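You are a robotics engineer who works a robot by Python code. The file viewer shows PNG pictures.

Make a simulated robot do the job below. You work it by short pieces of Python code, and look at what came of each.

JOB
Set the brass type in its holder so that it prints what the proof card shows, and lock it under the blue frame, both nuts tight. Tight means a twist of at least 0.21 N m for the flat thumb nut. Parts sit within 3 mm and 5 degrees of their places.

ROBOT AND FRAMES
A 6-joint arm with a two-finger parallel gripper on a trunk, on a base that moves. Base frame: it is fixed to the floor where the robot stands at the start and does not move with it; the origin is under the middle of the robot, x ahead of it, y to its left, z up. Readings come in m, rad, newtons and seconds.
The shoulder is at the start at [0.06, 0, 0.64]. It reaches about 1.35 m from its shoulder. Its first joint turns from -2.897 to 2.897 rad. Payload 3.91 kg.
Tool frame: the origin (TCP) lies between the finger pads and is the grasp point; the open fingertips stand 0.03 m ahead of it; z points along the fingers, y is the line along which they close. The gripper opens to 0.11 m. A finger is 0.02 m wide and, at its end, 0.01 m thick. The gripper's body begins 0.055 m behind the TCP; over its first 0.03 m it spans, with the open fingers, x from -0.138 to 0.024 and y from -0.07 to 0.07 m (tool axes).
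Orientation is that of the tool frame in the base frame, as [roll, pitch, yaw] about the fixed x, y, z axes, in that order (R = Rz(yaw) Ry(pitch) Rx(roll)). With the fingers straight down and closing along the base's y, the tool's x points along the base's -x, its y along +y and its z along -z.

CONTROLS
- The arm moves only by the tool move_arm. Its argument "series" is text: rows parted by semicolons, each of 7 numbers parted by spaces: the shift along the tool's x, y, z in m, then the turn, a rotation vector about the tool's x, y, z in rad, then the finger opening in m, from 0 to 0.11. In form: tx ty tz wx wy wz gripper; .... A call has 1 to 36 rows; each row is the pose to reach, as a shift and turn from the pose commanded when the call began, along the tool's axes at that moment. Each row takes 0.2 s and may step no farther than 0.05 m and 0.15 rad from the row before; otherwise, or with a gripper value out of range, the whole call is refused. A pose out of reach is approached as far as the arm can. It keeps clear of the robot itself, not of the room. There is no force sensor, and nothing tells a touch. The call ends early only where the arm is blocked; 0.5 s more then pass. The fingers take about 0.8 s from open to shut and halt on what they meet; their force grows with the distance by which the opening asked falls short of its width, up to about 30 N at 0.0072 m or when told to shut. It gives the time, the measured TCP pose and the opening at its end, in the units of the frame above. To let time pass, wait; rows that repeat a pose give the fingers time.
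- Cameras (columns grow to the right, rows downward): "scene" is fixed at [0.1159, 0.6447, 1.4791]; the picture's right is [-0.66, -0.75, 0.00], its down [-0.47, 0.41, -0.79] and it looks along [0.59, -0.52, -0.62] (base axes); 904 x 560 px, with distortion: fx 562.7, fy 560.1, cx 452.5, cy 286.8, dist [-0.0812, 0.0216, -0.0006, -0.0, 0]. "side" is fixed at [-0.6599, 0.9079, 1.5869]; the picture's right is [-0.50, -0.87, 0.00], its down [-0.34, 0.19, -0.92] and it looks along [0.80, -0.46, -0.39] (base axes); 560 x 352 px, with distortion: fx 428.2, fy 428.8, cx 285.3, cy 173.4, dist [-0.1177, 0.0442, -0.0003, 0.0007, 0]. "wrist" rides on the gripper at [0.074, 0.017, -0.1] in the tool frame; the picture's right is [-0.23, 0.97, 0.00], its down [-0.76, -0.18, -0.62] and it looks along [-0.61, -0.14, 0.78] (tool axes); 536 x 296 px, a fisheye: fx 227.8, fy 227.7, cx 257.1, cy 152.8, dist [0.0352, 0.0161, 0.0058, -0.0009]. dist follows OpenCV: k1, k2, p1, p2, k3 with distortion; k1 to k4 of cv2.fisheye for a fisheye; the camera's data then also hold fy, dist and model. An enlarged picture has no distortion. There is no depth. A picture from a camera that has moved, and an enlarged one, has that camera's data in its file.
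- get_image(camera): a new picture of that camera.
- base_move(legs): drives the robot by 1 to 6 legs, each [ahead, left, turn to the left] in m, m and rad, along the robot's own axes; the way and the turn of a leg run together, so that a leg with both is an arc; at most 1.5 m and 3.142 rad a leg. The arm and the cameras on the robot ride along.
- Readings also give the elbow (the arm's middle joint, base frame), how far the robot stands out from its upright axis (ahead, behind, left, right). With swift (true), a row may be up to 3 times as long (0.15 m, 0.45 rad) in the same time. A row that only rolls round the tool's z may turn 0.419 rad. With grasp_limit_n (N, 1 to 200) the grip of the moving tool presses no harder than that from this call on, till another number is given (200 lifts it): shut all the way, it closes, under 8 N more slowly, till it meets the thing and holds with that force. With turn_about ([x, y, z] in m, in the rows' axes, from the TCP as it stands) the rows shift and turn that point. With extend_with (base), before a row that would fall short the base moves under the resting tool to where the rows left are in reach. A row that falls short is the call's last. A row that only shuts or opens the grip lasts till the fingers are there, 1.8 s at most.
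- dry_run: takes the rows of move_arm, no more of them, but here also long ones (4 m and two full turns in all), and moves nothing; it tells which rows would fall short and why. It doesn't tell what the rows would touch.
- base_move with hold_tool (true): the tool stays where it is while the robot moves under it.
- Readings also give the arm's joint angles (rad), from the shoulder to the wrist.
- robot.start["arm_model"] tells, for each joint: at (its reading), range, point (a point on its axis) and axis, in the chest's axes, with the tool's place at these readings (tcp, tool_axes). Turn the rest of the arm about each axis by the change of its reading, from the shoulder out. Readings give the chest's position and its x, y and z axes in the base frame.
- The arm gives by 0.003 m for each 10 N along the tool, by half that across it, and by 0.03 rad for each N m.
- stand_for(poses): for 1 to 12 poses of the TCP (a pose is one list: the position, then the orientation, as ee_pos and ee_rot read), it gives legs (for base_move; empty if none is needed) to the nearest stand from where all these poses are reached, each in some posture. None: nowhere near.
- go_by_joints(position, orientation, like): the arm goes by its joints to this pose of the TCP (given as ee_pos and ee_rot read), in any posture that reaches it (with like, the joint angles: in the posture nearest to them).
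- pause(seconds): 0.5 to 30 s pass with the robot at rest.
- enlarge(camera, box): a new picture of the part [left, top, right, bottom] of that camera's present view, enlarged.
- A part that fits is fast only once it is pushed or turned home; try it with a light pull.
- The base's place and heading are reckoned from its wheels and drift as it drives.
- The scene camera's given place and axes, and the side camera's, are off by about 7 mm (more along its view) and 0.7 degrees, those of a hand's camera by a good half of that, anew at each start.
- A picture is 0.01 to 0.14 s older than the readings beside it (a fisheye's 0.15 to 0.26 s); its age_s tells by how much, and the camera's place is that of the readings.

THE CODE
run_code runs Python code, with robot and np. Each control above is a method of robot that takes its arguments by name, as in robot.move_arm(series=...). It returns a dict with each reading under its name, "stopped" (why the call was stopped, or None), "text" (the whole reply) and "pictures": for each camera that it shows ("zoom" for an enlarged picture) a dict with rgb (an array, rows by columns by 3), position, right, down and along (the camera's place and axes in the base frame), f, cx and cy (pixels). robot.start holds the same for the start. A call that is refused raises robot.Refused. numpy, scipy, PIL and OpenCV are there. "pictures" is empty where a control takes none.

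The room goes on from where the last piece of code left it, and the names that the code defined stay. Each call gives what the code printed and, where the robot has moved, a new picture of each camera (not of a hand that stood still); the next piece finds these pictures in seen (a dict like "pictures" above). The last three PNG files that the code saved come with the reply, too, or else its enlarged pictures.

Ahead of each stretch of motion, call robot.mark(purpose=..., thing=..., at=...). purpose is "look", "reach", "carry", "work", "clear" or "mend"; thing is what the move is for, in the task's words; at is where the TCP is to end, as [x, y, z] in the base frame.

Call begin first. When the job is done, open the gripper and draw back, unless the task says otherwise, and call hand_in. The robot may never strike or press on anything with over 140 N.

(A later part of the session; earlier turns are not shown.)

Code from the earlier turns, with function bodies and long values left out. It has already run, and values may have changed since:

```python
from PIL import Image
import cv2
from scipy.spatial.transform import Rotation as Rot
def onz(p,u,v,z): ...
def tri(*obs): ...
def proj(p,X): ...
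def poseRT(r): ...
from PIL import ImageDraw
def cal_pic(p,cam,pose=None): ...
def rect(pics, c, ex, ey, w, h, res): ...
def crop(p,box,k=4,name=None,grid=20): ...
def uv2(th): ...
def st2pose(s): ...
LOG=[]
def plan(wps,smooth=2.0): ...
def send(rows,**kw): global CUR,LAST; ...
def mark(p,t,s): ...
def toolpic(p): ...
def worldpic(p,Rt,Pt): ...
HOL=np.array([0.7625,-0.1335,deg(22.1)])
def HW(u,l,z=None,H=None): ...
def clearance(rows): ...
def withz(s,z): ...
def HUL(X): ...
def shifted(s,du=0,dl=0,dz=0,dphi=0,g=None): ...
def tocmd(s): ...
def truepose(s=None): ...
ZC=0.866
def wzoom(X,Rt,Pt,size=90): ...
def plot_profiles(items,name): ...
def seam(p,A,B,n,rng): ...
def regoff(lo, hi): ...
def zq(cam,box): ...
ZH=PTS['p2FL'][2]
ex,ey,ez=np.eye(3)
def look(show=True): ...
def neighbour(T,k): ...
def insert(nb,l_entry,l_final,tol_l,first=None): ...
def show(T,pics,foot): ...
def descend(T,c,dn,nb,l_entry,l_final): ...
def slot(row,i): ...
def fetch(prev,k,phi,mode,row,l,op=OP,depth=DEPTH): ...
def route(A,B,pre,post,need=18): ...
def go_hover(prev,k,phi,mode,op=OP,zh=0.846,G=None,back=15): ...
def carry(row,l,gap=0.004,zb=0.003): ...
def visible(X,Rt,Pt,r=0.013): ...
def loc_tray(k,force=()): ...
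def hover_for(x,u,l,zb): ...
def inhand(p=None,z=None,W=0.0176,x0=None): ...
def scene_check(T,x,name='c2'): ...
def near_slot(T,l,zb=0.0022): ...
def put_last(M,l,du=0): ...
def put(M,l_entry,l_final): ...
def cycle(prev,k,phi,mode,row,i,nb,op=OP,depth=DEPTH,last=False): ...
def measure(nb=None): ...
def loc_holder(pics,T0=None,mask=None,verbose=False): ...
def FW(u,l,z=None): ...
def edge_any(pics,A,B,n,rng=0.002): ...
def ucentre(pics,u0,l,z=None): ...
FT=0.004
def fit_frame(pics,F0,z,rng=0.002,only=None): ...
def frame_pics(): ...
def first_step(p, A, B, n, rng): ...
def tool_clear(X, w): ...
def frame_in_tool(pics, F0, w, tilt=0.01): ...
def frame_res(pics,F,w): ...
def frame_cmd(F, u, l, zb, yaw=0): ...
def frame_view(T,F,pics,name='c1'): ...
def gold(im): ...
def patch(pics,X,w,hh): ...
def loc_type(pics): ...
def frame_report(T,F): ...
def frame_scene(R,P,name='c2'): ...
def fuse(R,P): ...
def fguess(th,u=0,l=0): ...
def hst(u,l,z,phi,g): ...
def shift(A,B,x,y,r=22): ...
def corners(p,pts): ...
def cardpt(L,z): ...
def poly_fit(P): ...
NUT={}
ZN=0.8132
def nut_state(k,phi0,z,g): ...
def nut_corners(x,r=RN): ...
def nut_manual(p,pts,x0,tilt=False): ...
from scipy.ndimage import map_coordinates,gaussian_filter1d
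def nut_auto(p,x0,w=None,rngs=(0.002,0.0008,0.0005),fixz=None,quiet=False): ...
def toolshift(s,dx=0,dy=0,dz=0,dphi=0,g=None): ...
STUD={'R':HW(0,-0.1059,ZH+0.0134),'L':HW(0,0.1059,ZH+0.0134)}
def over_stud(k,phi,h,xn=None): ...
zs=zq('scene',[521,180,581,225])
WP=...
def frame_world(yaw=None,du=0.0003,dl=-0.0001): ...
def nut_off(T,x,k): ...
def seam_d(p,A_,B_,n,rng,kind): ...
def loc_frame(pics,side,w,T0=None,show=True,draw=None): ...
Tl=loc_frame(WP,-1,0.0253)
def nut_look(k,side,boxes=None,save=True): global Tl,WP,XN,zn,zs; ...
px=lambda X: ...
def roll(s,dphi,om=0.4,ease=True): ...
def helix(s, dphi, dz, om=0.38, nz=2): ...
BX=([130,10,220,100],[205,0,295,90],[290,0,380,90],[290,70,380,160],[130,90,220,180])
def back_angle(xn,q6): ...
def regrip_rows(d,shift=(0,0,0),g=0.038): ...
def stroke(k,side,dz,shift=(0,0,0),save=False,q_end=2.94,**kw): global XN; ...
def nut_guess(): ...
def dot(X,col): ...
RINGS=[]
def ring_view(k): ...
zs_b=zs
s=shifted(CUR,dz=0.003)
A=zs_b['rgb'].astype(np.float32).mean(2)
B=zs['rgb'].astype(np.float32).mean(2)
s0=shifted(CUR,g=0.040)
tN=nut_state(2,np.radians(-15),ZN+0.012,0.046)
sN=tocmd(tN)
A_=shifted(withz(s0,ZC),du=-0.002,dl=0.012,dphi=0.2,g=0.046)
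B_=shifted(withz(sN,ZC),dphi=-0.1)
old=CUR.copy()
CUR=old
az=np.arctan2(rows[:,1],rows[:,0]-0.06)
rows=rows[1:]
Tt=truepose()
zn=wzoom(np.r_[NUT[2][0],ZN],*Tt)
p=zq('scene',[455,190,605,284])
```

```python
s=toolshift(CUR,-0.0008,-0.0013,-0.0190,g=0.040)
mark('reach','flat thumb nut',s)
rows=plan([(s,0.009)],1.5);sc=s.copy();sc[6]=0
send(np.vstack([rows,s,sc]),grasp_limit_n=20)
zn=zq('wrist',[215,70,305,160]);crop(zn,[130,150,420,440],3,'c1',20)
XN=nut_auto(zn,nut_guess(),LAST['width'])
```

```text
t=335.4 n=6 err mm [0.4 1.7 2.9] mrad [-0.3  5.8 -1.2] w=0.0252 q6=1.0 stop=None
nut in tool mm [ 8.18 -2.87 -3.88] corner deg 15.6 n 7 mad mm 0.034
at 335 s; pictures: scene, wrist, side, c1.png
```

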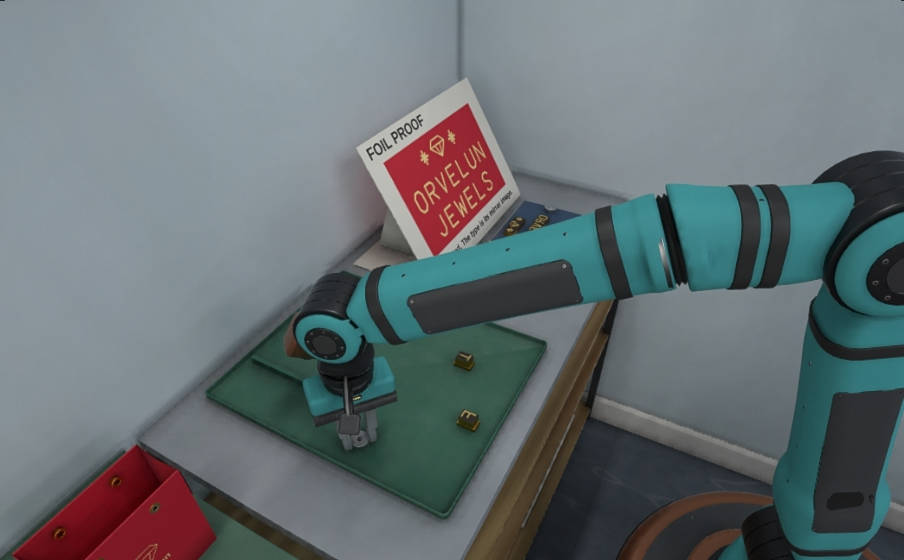

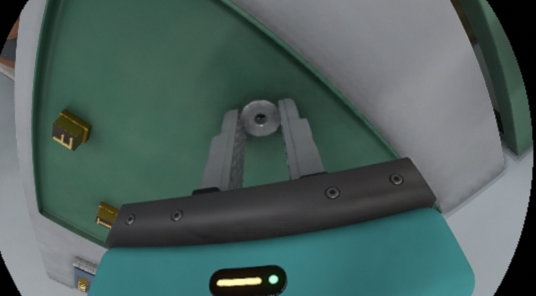

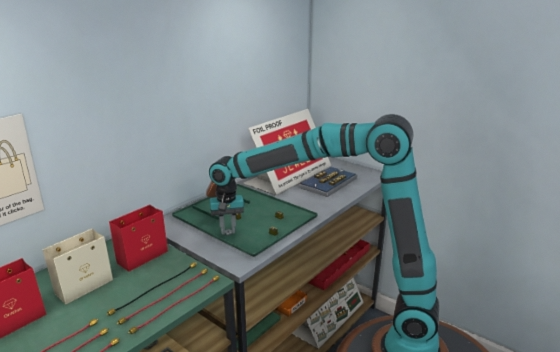

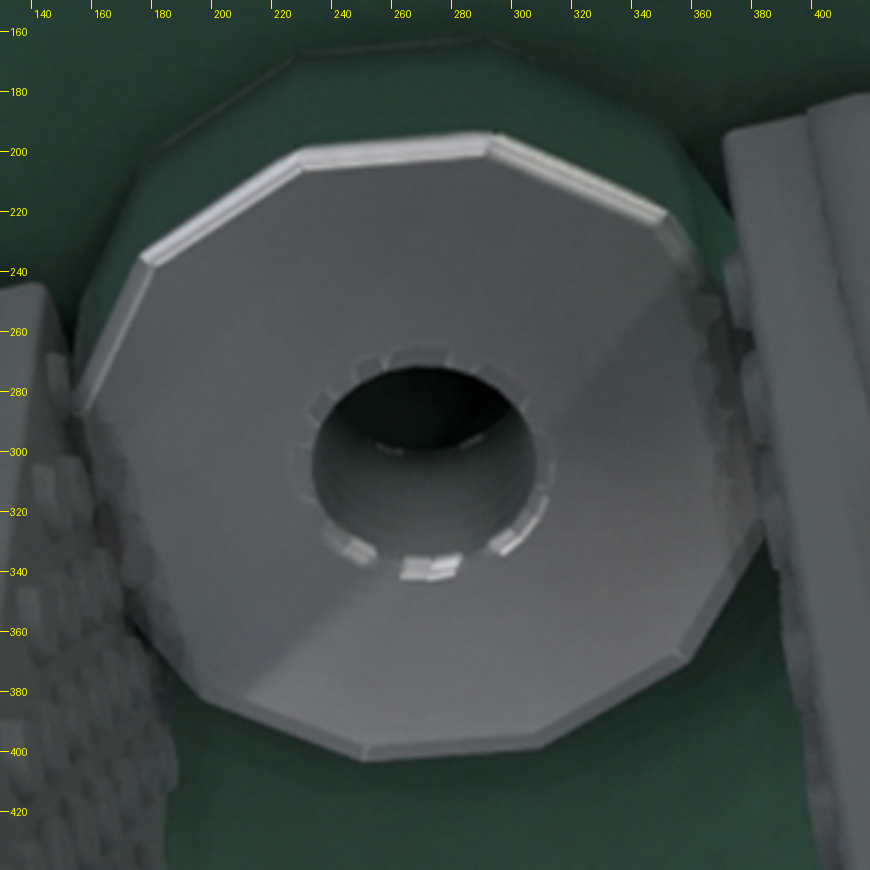

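```python
pw_=np.array([(497,131),(668,211),(688,660),(542,748),(365,762),(200,697),(76,415),(140,256),(298,147)])/3-.5+[130,150]
x1=nut_manual(zn,pw_,[0.001,0,0.024,np.radians(23)]);x2=nut_manual(zn,pw_,np.r_[x1,0,0]);XN=nut_auto(zn,x1,LAST['width'],rngs=(0.0006,0.0005))
z=zq('scene',[330,410,390,460]);Image.fromarray(z['rgb']).save('c2.png')
```

```text
nut in tool mm [ 1.91  0.02 23.68] corner deg 23.1 tilt [] rms 1.05
nut in tool mm [ 1.24 -0.13 24.9 ] corner deg 23.2 tilt [ 13.7 -26.7] rms 0.83
nut in tool mm [ 2.51  0.11 22.63] corner deg 23.5 n 13 mad mm 0.027
at 335 s; pictures: c2.png
```

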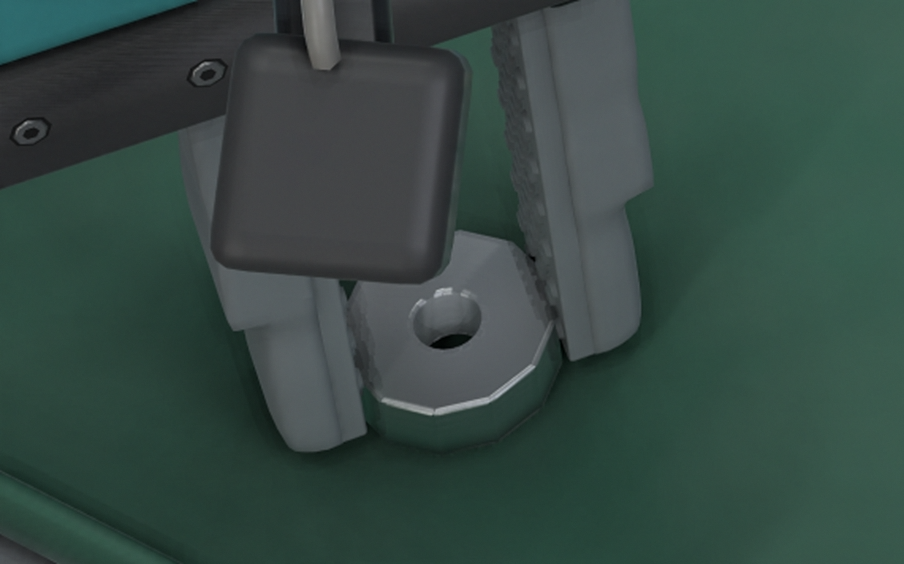

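```python
XN=np.r_[0.0018,0.0,0.0237,np.radians(23.2)]
t=over_stud('L',np.radians(160),0.003,XN);t[:3]-=[0.0004,0.0003,0.0002]
sH=tocmd(t);A_=shifted(withz(CUR,ZC),dphi=0.15);B_=shifted(withz(sH,ZC),dphi=-0.08)
rows,c=route(A_,B_,[(withz(CUR,CUR[2]+0.012),0.012),(A_,0.03)],[(withz(sH,sH[2]+0.002),0.014),(sH,0.002)])
print((np.arctan2(rows[:,1],rows[:,0]-0.06)-rows[:,3]).round(2))
mark('carry','flat thumb nut',withz(sH,sH[2]-0.007))
send(rows)
zn=zq('wrist',[215,70,305,160]);XN=nut_auto(zn,XN,LAST['width'],rngs=(0.0008,0.0005))
nut_look('L',1,boxes=BX)
Image.fromarray(zs['rgb']).save('c2.png')
a,b=uv2(HOL[2]);c=HW(0.0,0.085,ZH+FT);res=0.00014
im=Image.fromarray(rect([worldpic(p,*Tl) for p in WP[::-1]],c,-b,-a,0.11,0.16,res));d=ImageDraw.Draw(im);W,H=im.size
px=lambda X:((-(X-c)@b)/res+(W-1)/2,(-(X-c)@a)/res+(H-1)/2)
Rf,Pf=frame_world()
for u in(-0.068,-0.0569,-0.0311,-0.0129,0.0129,0.0311,0.0569,0.068):
    for l in(0.121,0.1,0.08,0.06535):
        x,y=px(Pf+Rf@[u,l,0]);d.ellipse([x-1.5,y-1.5,x+1.5,y+1.5],fill=(255,255,0))
im.save('c3.png')
```

```text
29 rows, bow 0 {'card': 80, 'back': 144, 'right': 285}
[ 1.    0.97  0.9   0.78  0.62  0.46  0.29  0.12 -0.05 -0.22 -0.39 -0.56 -0.73 -0.9  -1.07 -1.24 -1.41 -1.58 -1.75 -1.92 -2.09 -2.26 -2.43 -2.59 -2.73 -2.81
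 -2.84 -2.85 -2.85]
t=341.7 n=29 err mm [-0.5  1.2  2.9] mrad [ 0.3  0.4 -0.1] w=0.0251 q6=-2.845 stop=None
nut in tool mm [ 2.1   0.3  23.34] corner deg 22.6 n 12 mad mm 0.04
nut in tool mm [ 2.03  0.25 23.46] corner deg 22.7 n 12 mad mm 0.048
  loc mrad/mm [-0.08 -1.12  0.74  1.38  0.49  1.66] res [-0.1 -0.1 -0.1 -0.1 -0.1  0.2  1.   0.8 -0.6 -0.6 -0.3 -0.3 -0.3 -0.  -0.  -0.  -0.  -0.   0.2  0.   0.   0.   0.   0.   0.   0.4 -0.1 -0.1 -0.1 -0.1] 
nut top - stud top: u,l,z mm [ 1.01 -0.54 13.01]
tips over frame mm 15.86 TCP u,l [ -0.33 106.9 ]
at 342 s; pictures: scene, wrist, side, c1.png, c2.png, c3.png
```

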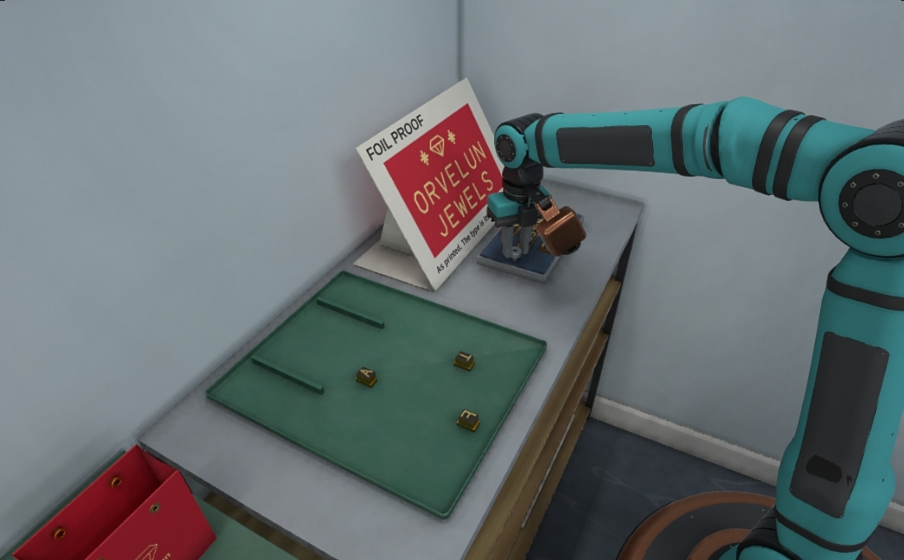

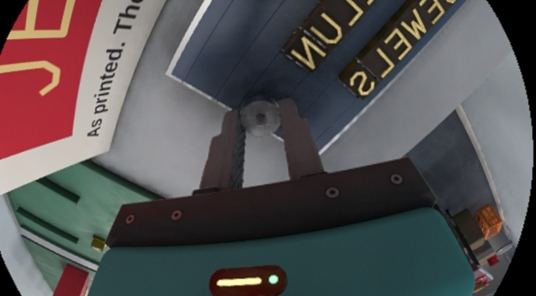

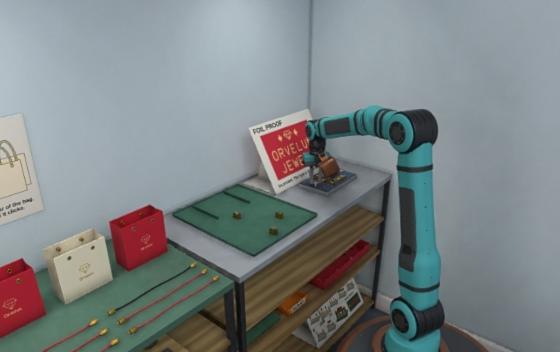

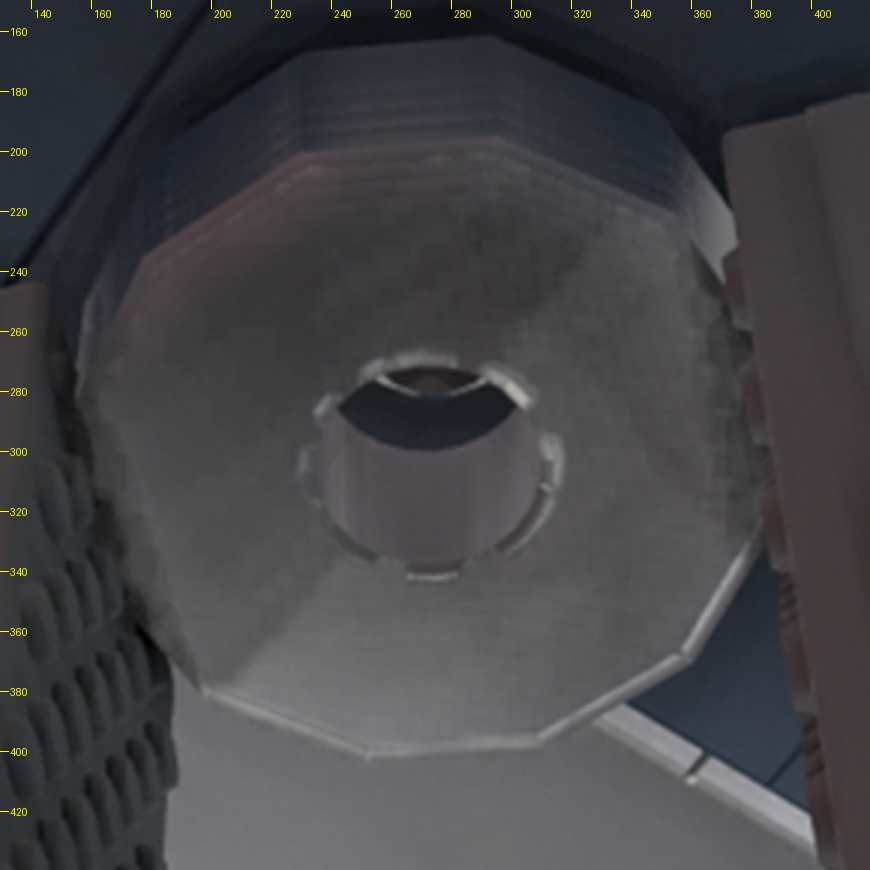

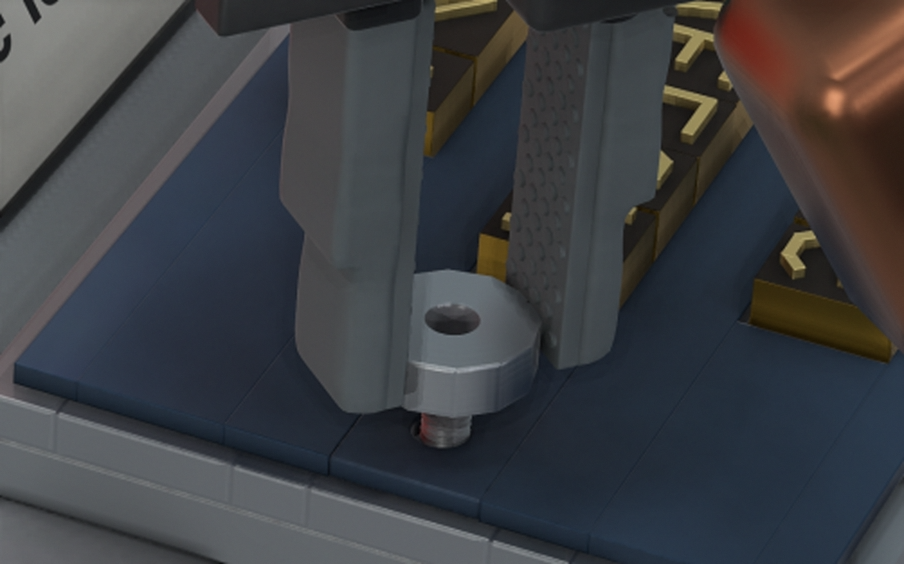

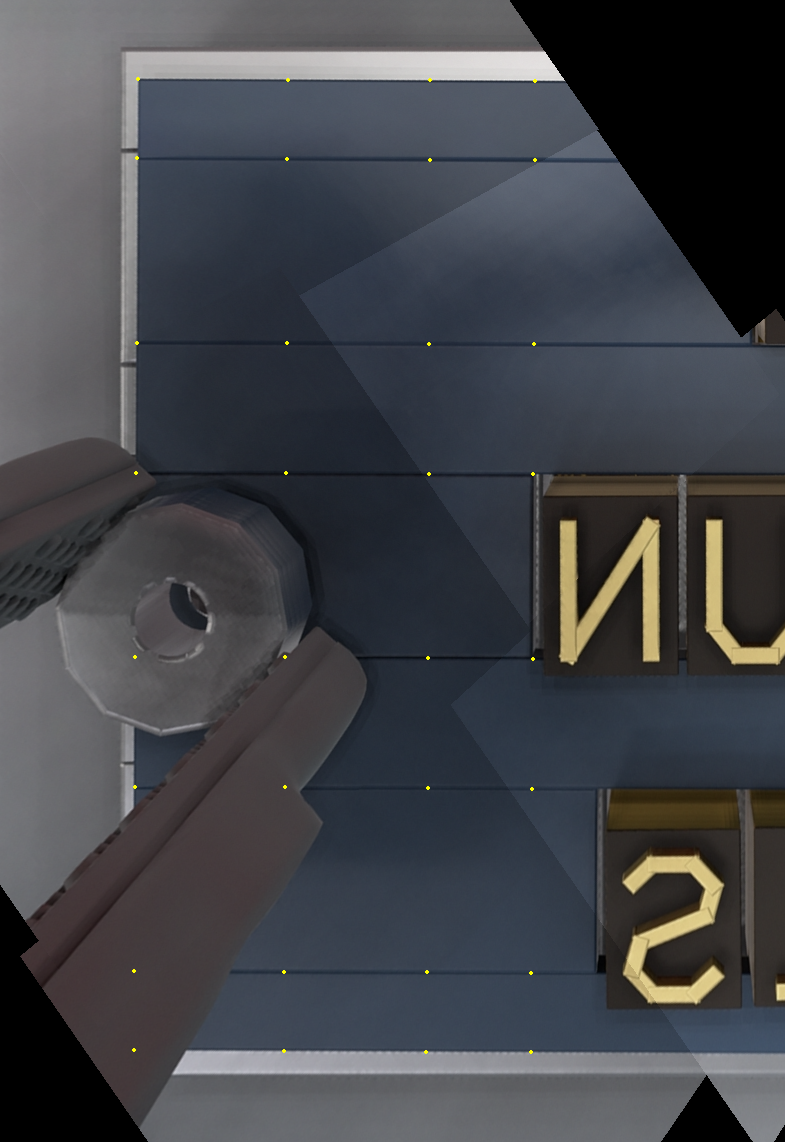

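```python
ps=cal_pic(zs,'scene');crop(zs,[390,255,560,460],5,'c2',20)
pw_=np.array([(497,135),(690,658),(542,746),(368,759),(201,695),(142,256),(300,152)])/3-.5+[130,150]
x1=nut_manual(zn,pw_,XN);x2=nut_manual(zn,pw_,np.r_[XN,0,0])
for x in(x1,x2): nut_off(Tl,x,'L')
X,e=tri((ps,452.5,319.3),(worldpic(zn,*Tl),*(np.array([432,465])/3-.5+[130,150])));print('bore top',(HUL(X)[0]*1000).round(2),e,'in tool',(Tl[0].T@(X-Tl[1])*1000).round(2))
print('stud base',(HUL(onz(ps,445,433,ZH+FT))[0]*1000).round(2))
```

```text
nut in tool mm [ 1.77  0.02 23.95] corner deg 23.2 tilt [] rms 0.41
nut in tool mm [ 1.73  0.01 24.03] corner deg 23.2 tilt [ 1.2 -1.3] rms 0.4
nut top - stud top: u,l,z mm [ 0.97 -0.2  12.51]
nut top - stud top: u,l,z mm [ 0.95 -0.16 12.43]
bore top [  0.48 105.82  25.35] [0.0001, 0.0001] in tool [ 1.32  0.26 24.51]
stud base [ -0.26 106.48   4.  ]
at 342 s; pictures: c2.png
```

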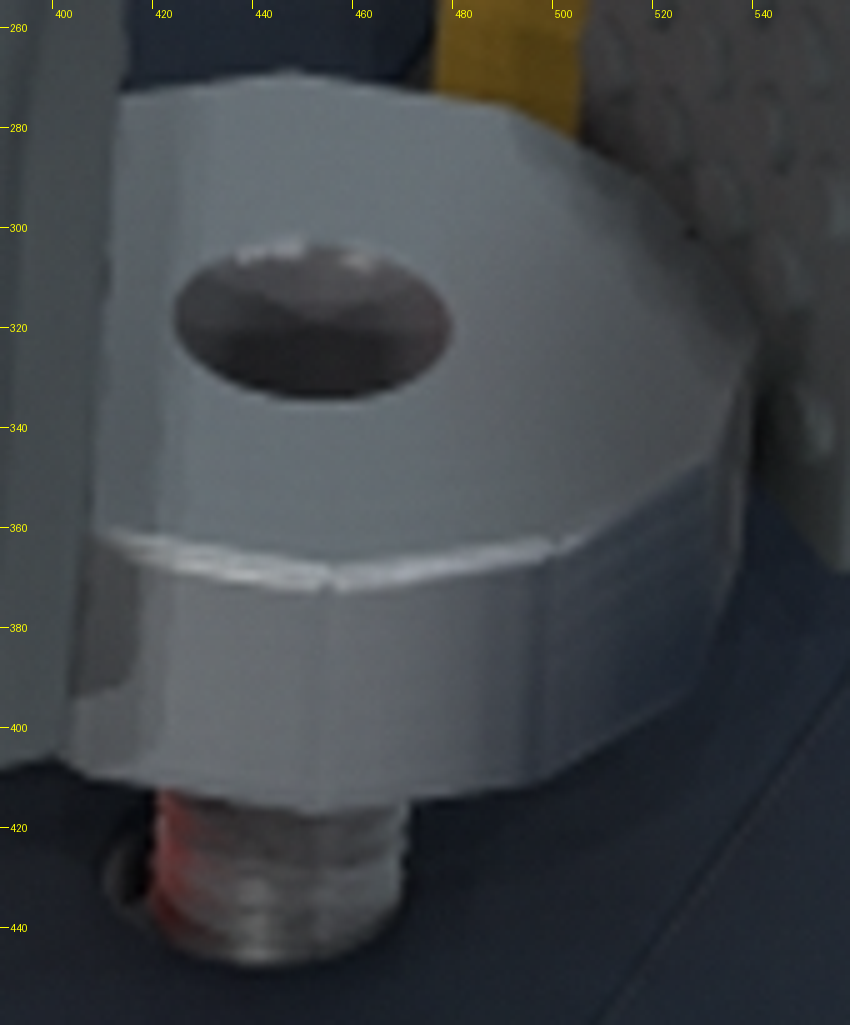

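```python
XN=x1.copy()
s1=shifted(CUR,du=-0.0004,dl=0.0002,dz=-0.0015);s2=shifted(s1,dz=-0.0052)
mark('carry','flat thumb nut',s2)
send(plan([(s1,0.0012),(s2,0.0015)],1))
nut_look('L',1,boxes=BX)
```

```text
t=343.0 n=6 err mm [-0.3  0.8  3. ] mrad [ 0.3  0.4 -0.1] w=0.0251 q6=-2.845 stop=None
nut in tool mm [ 1.8   0.08 23.85] corner deg 23.7 n 12 mad mm 0.026
  loc mrad/mm [-0.11 -1.43  0.31  0.45  0.53  3.25] res [-0.1 -0.1 -0.1 -0.3  0.2  0.2  1.   0.7 -0.3 -0.3 -0.3 -0.1 -0.1 -0.  -0.  -0.  -0.  -0.  -0.  -0.2  0.   0.   0.   0.   0.   0.2 -0.  -0.  -0.3] 
nut top - stud top: u,l,z mm [-0.3   0.32  7.5 ]
tips over frame mm 10.75 TCP u,l [ -1.58 107.48]
at 343 s; pictures: scene, wrist, side, c1.png, c2.png
```

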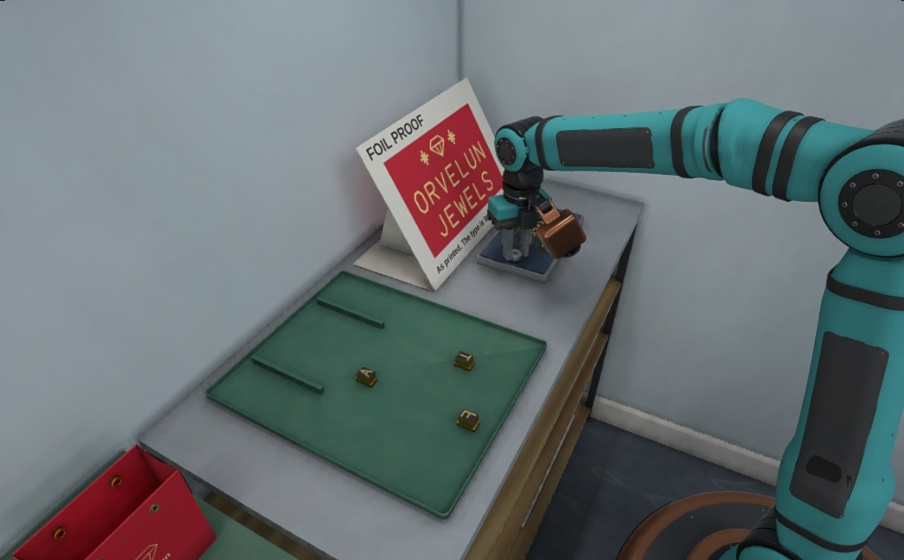

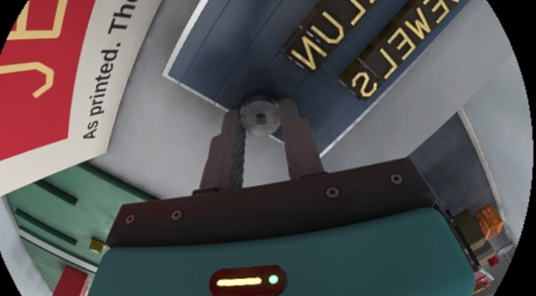

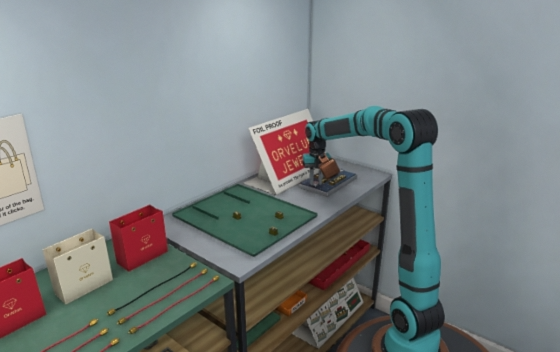

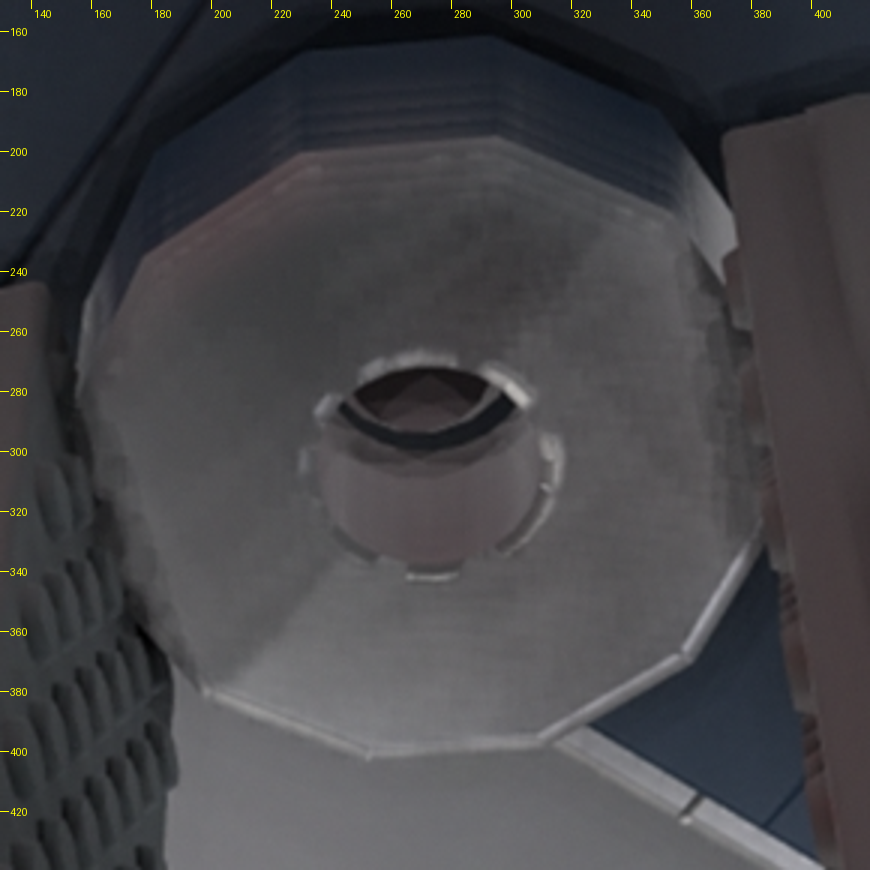

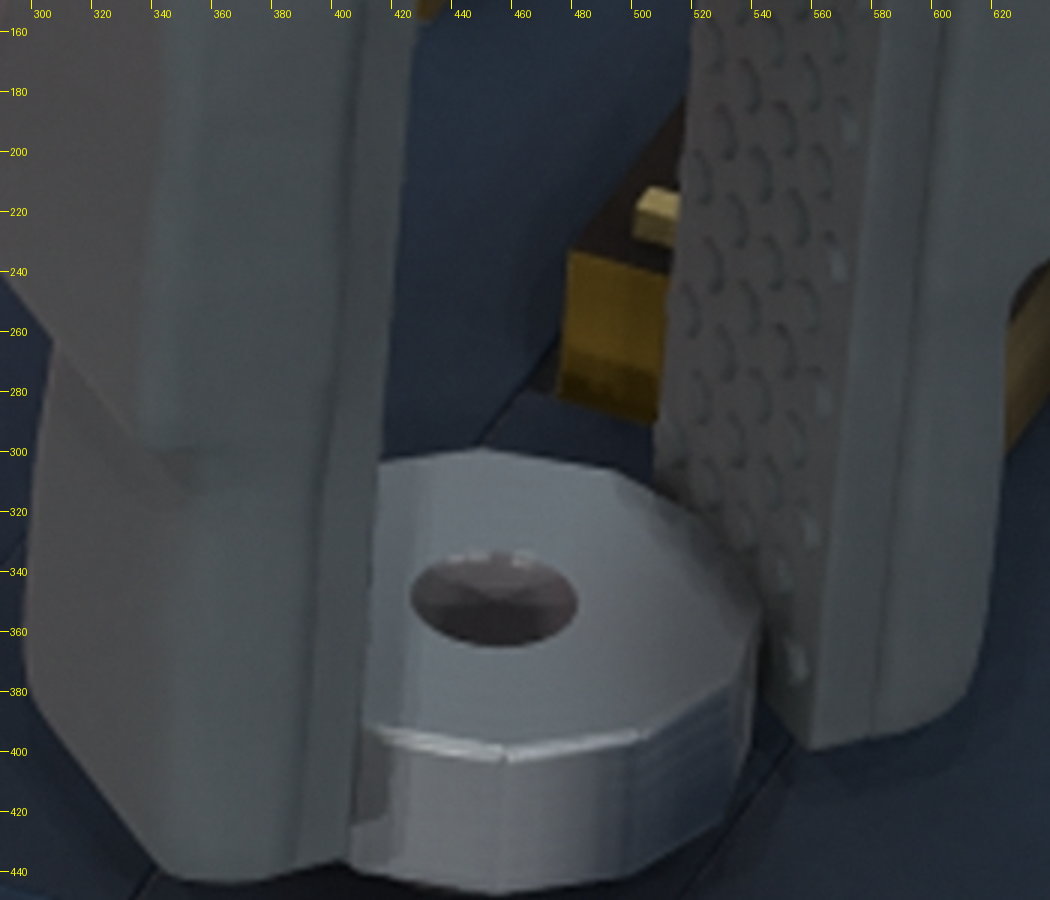

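```python
ecc=np.array([0.00175,0,0.028])
base_rows=helix(CUR,-(2.94-LAST['joint angles'][-1]),-0.0015,om=0.36)
Rc,Pc=st2pose(CUR);piv=Pc+Rc@ecc;rows=[];txt=[]
for s in base_rows:
    R,P=st2pose(s);dz=s[2]-CUR[2];dphi=s[3]-CUR[3];pv=piv+Rc@[0,0,-dz];Pn=pv-R@ecc
    o=s.copy();o[:3]+=Pn-P;rows.append(o)
    txt.append(' '.join(f'{x:.6f}' for x in np.r_[0,0,-dz,Rot.from_matrix(Rc.T@R).as_rotvec()*(abs(dphi)>0),0.0]))
rows=np.array(rows);print(len(rows),clearance(np.vstack([rows,(rows[1:]+rows[:-1])/2])));print(txt[:3],txt[-2:])
mark('work','flat thumb nut',rows[-1])
try:
    r=robot.move_arm(series='; '.join(txt),turn_about=[float(x) for x in ecc]);CUR=rows[-1].copy();LAST=r
    Rm,Pm=poseRT(r);print(r['time_s'],((Pm-st2pose(CUR)[1])*1000).round(1),r['width'],r['joint angles'][-1],r['stopped']);LOG.append((CUR.copy(),Pm,Rm,r['width'],r['joint angles']))
    nut_look('L',1,boxes=BX)
except robot.Refused as e: print('refused',e)
```

```text
18 {'card': 18, 'back': 179, 'right': 230}
['0.000000 0.000000 0.000750 -0.000208 0.000064 0.140000 0.000000', '0.000000 0.000000 0.000750 -0.000738 0.000226 0.497666 0.000000', '0.000000 0.000000 0.000750 -0.001269 0.000388 0.855332 0.000000'] ['0.000000 0.000000 0.001500 0.000947 -0.000289 -0.638185 0.000000', '0.000000 0.000000 0.001500 0.000739 -0.000226 -0.498185 0.000000']
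347.1 [0.1 1.6 2.1] 0.0251 2.939 None
nut in tool mm [ 2.05  0.08 23.93] corner deg 22.4 n 12 mad mm 0.011
  loc mrad/mm [ 0.72 -3.8   7.88  0.69  0.79  1.28] res [-0.1 -0.1 -0.2  1.5 -0.3 -0.3 -0.3 -0.2 -0.1 -0.  -0.   0.3  0.3  0.3 -0.4 -0.3 -0.3 -0.   0.   0.6  1.2 -1.1  0.5  0.2 -0.1 -0.2 -0.5] 
nut top - stud top: u,l,z mm [0.38 0.43 3.96]
tips over frame mm 7.28 TCP u,l [ -1.59 106.87]
at 347 s; pictures: scene, wrist, side, c1.png, c2.png
```

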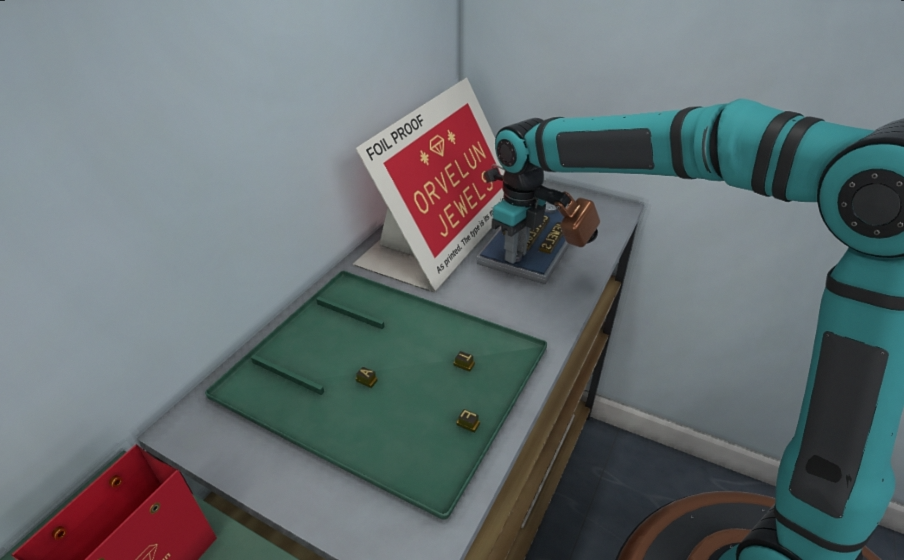

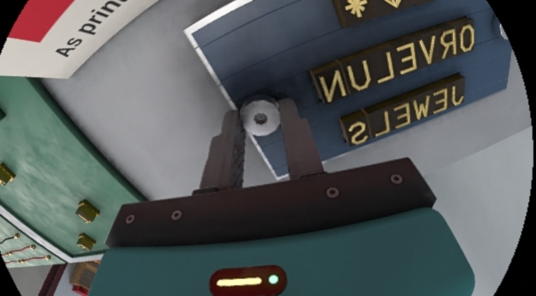

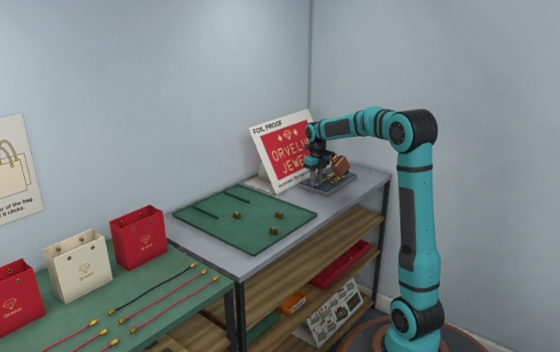

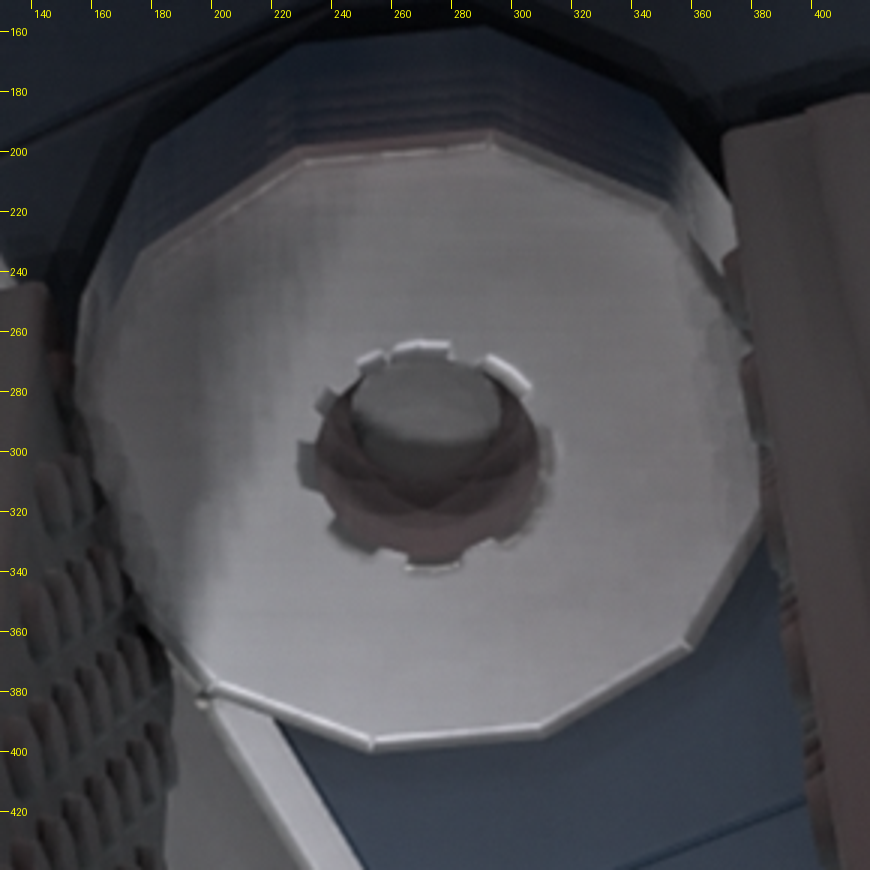

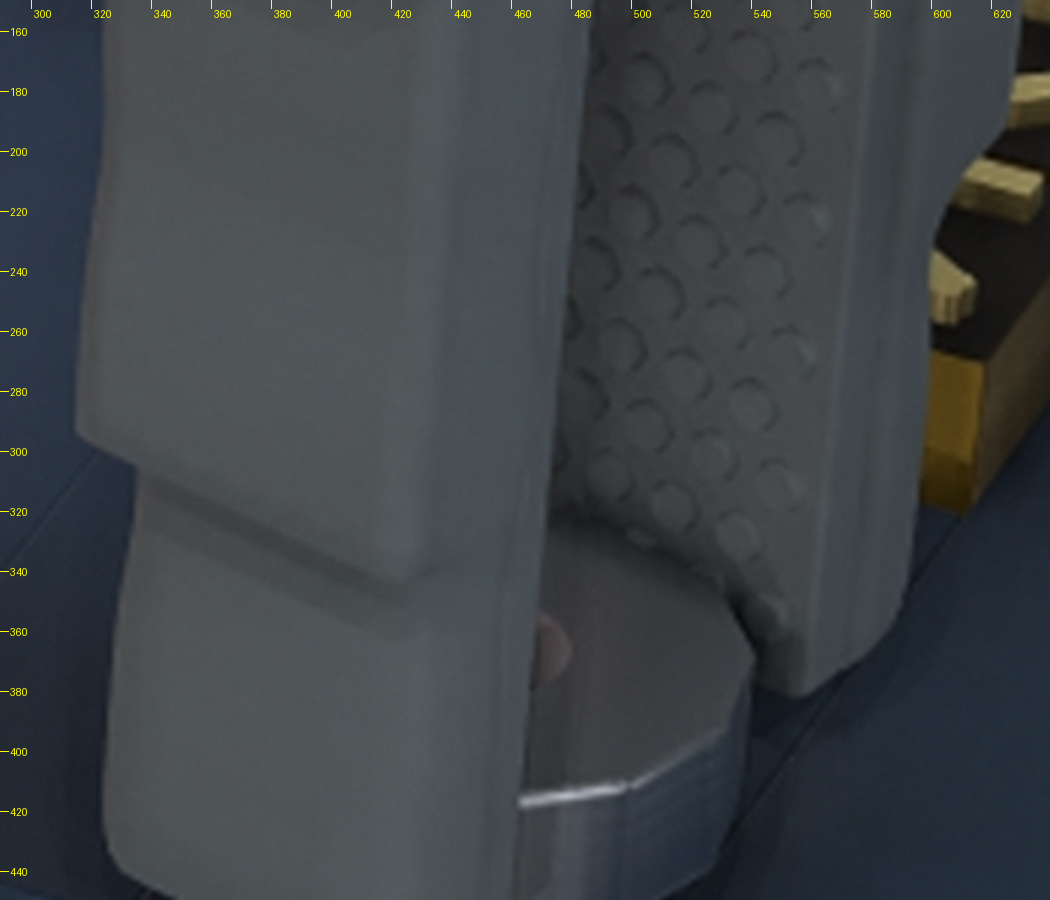

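```python
def nut_guess():
    p=zq('wrist',[215,70,305,160]);best=None
    pt=toolpic(p);G=cv2.GaussianBlur(p['rgb'].astype(np.float32).mean(2),(0,0),1.0);M=np.hypot(cv2.Sobel(G,cv2.CV_32F,1,0),cv2.Sobel(G,cv2.CV_32F,0,1));M=np.minimum(M,np.percentile(M,97))
    for x0 in np.arange(-0.0016,0.0026,0.0002):
        for an in np.radians(np.arange(0,30,1.5)):
            x=np.r_[x0,0.0001,0.0225,an];C=nut_corners(x);X=np.vstack([C+(np.roll(C,-1,0)-C)*f for f in(0.1,0.3,0.5,0.7,0.9)]);X=X[np.abs(X[:,1])<0.0105]
            X=np.vstack([X,(X+[0,0,0.009])[X[:,0]>x0]]);q=proj(pt,X);v=map_coordinates(M,[q[:,1],q[:,0]],order=1).mean()
            if best is None or v>best[0]: best=(v,x)
    return best[1]
a,b=uv2(HOL[2]);h=3.96
for i in range(3):
    stroke('L',1,-0.00112,shift=(a*0.0018-b*0.0006-ez*0.0011) if i==0 else (0,0,0),save=(i==2))
    hn=((Tl[1]+Tl[0]@XN[:3])[2]-STUD['L'][2])*1000;print('advance',round(h-hn,2));
    if not 0.4<h-hn<1.9: break
    h=hn
```

```text
t=355.5 n=34 err mm [-1.4  1.5  1. ] mrad [ 0.2 -0.5 -2.3] w=0.0269 q6=2.943 stop=None
nut in tool mm [ 0.72  0.06 22.32] corner deg 29.1 n 15 mad mm 0.015
  loc mrad/mm [ 0.73 -3.43  6.9   0.13  0.83  0.66] res [-0.3 -0.1 -0.2  1.7 -0.1 -0.2 -0.3 -0.1 -0.  -0.1  0.   0.2  0.1  0.3 -0.4 -0.2 -0.1 -0.2 -0.   0.4  0.6  0.5 -1.4  2.4 -0.1 -0.5 -0.6 -0.4] 
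nut top - stud top: u,l,z mm [0.36 0.4  2.72]
tips over frame mm 4.44 TCP u,l [ -0.31 106.52]
advance 1.24
t=363.9 n=34 err mm [0.1 1.4 2. ] mrad [-1.9 -0.8 -3.3] w=0.0255 q6=2.941 stop=None
nut in tool mm [ 0.16  0.08 23.21] corner deg 7.3 n 11 mad mm 0.013
  loc mrad/mm [-0.88 -3.1   1.08  0.68  0.97  1.51] res [-0.4  0.1 -0.5  1.7  0.  -0.2 -0.2  0.   0.   0.   0.   0.3  0.3 -0.2 -0.2 -0.2 -0.2 -0.2  0.3  0.4  0.4 -1.4  0.5  0.3  0.  -0.2 -0.2] 
nut top - stud top: u,l,z mm [0.35 0.39 1.56]
tips over frame mm 4.17 TCP u,l [  0.23 106.4 ]
advance 1.16
t=372.3 n=34 err mm [-0.2  0.4  2.4] mrad [ 2.   0.8 -4.3] w=0.0271 q6=2.936 stop=None
nut in tool mm [ 0.39  0.05 23.09] corner deg 14.0 n 12 mad mm 0.011
  loc mrad/mm [ 2.01 -1.94  2.03  0.39  0.83  1.18] res [-0.4 -0.2 -0.2  1.7 -0.2 -0.4 -0.2 -0.1 -0.1  0.2  0.2  0.4  0.4 -0.3 -0.3 -0.3 -0.3 -0.   0.3  0.4 -1.4  2.3 -0.  -0.3 -0.3 -0.3] 
nut top - stud top: u,l,z mm [0.26 0.43 0.23]
tips over frame mm 2.72 TCP u,l [ -0.1  106.47]
advance 1.34
at 372 s; pictures: scene, wrist, side, c1.png, c2.png
```

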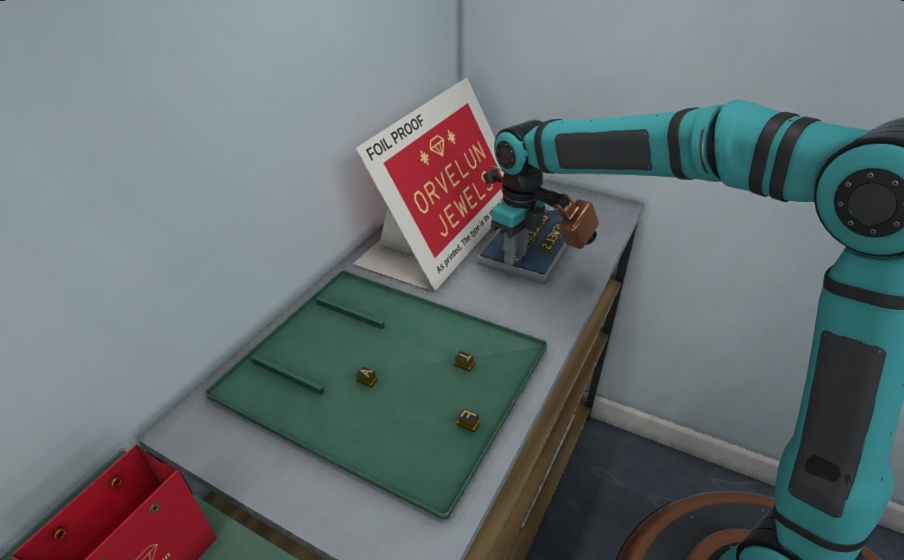

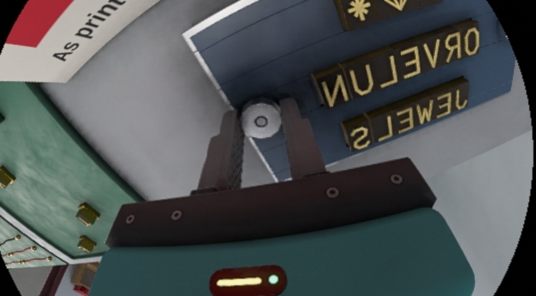

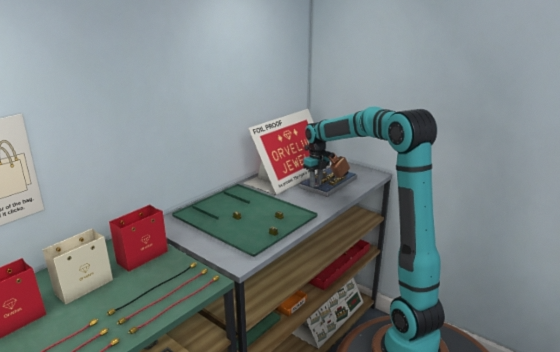

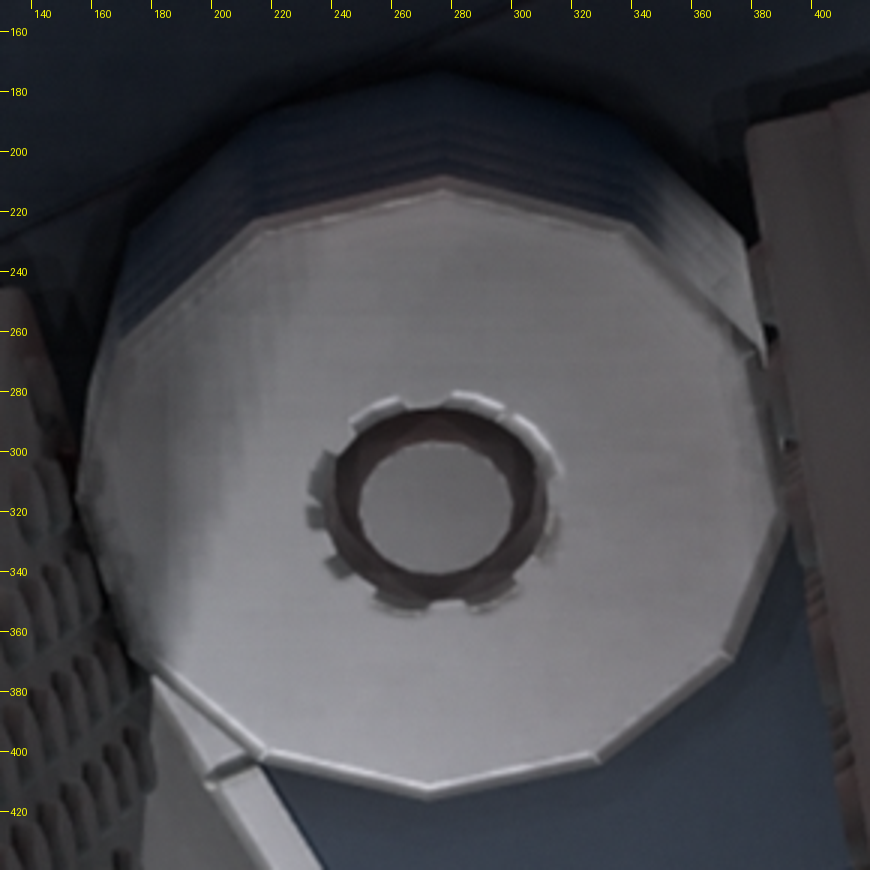

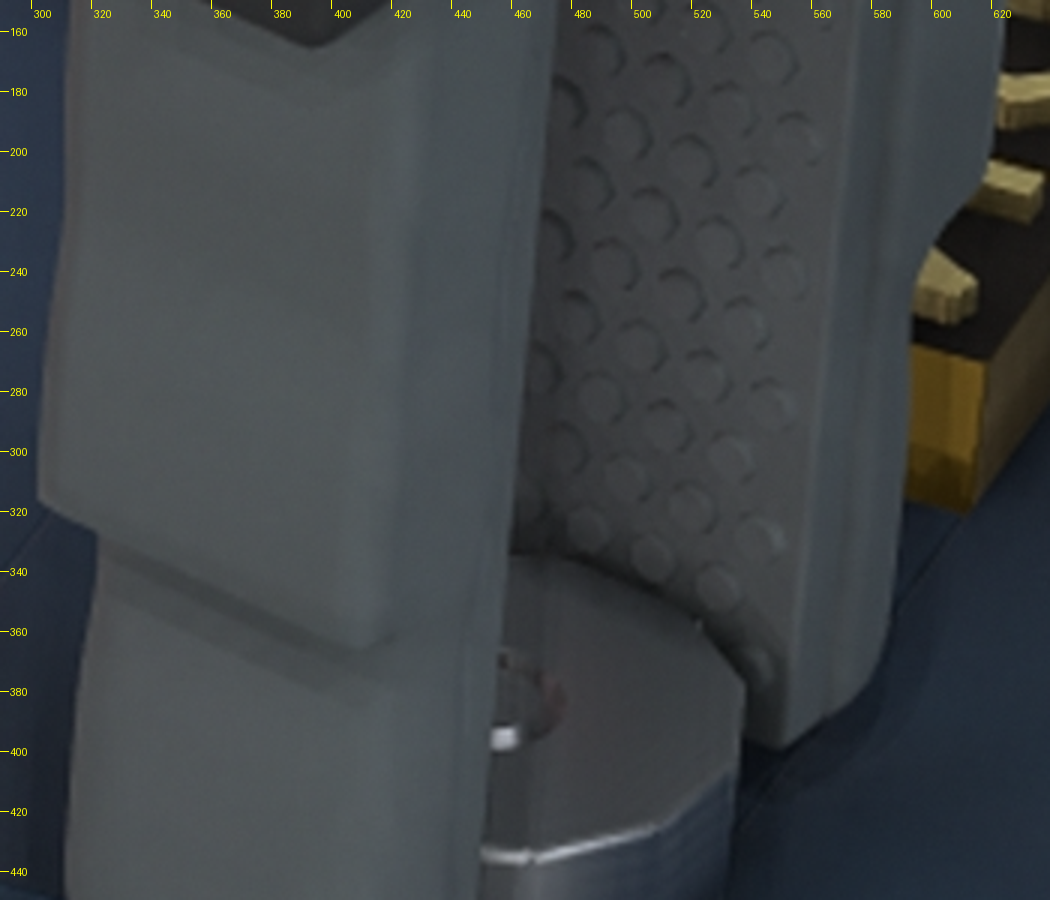

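```python
RINGS.clear();ring_view('L')
d=back_angle(XN,LAST['joint angles'][-1]);rows=regrip_rows(d,(0,0,-0.0003))
rows=np.vstack([rows,roll(rows[-1],-np.radians(265),0.33)]);print(len(rows),d,clearance(rows))
mark('work','flat thumb nut',rows[-1]);send(rows,grasp_limit_n=200)
XN=nut_guess();nut_look('L',1,boxes=BX);ring_view('L')
```

```text
nut corner heading mod 30: 24.9
34 5.807462335801216 {'card': 17, 'back': 180, 'right': 231}
t=380.8 n=34 err mm [-0.5  0.1  2.2] mrad [-1.4 -3.8 14.4] w=0.0264 q6=1.74 stop=None
nut in tool mm [ 0.82  0.1  22.74] corner deg 26.7 n 14 mad mm 0.023
  loc mrad/mm [-1.06 -1.97 20.45  0.51  0.28  1.05] res [-0.9  1.1 -0.1  0.1 -0.   0.1  0.3  0.1 -0.4 -0.2 -0.1 -0.2 -0.   0.1  0.6  0.6 -0.4 -0.4 -0.3 -0.2 -0.1  0.2] 
nut top - stud top: u,l,z mm [0.32 0.56 0.15]
tips over frame mm 2.28 TCP u,l [ -0.22 105.83]
nut corner heading mod 30: 20.9
at 381 s; pictures: scene, wrist, side, c1.png, c2.png, c3.png
```

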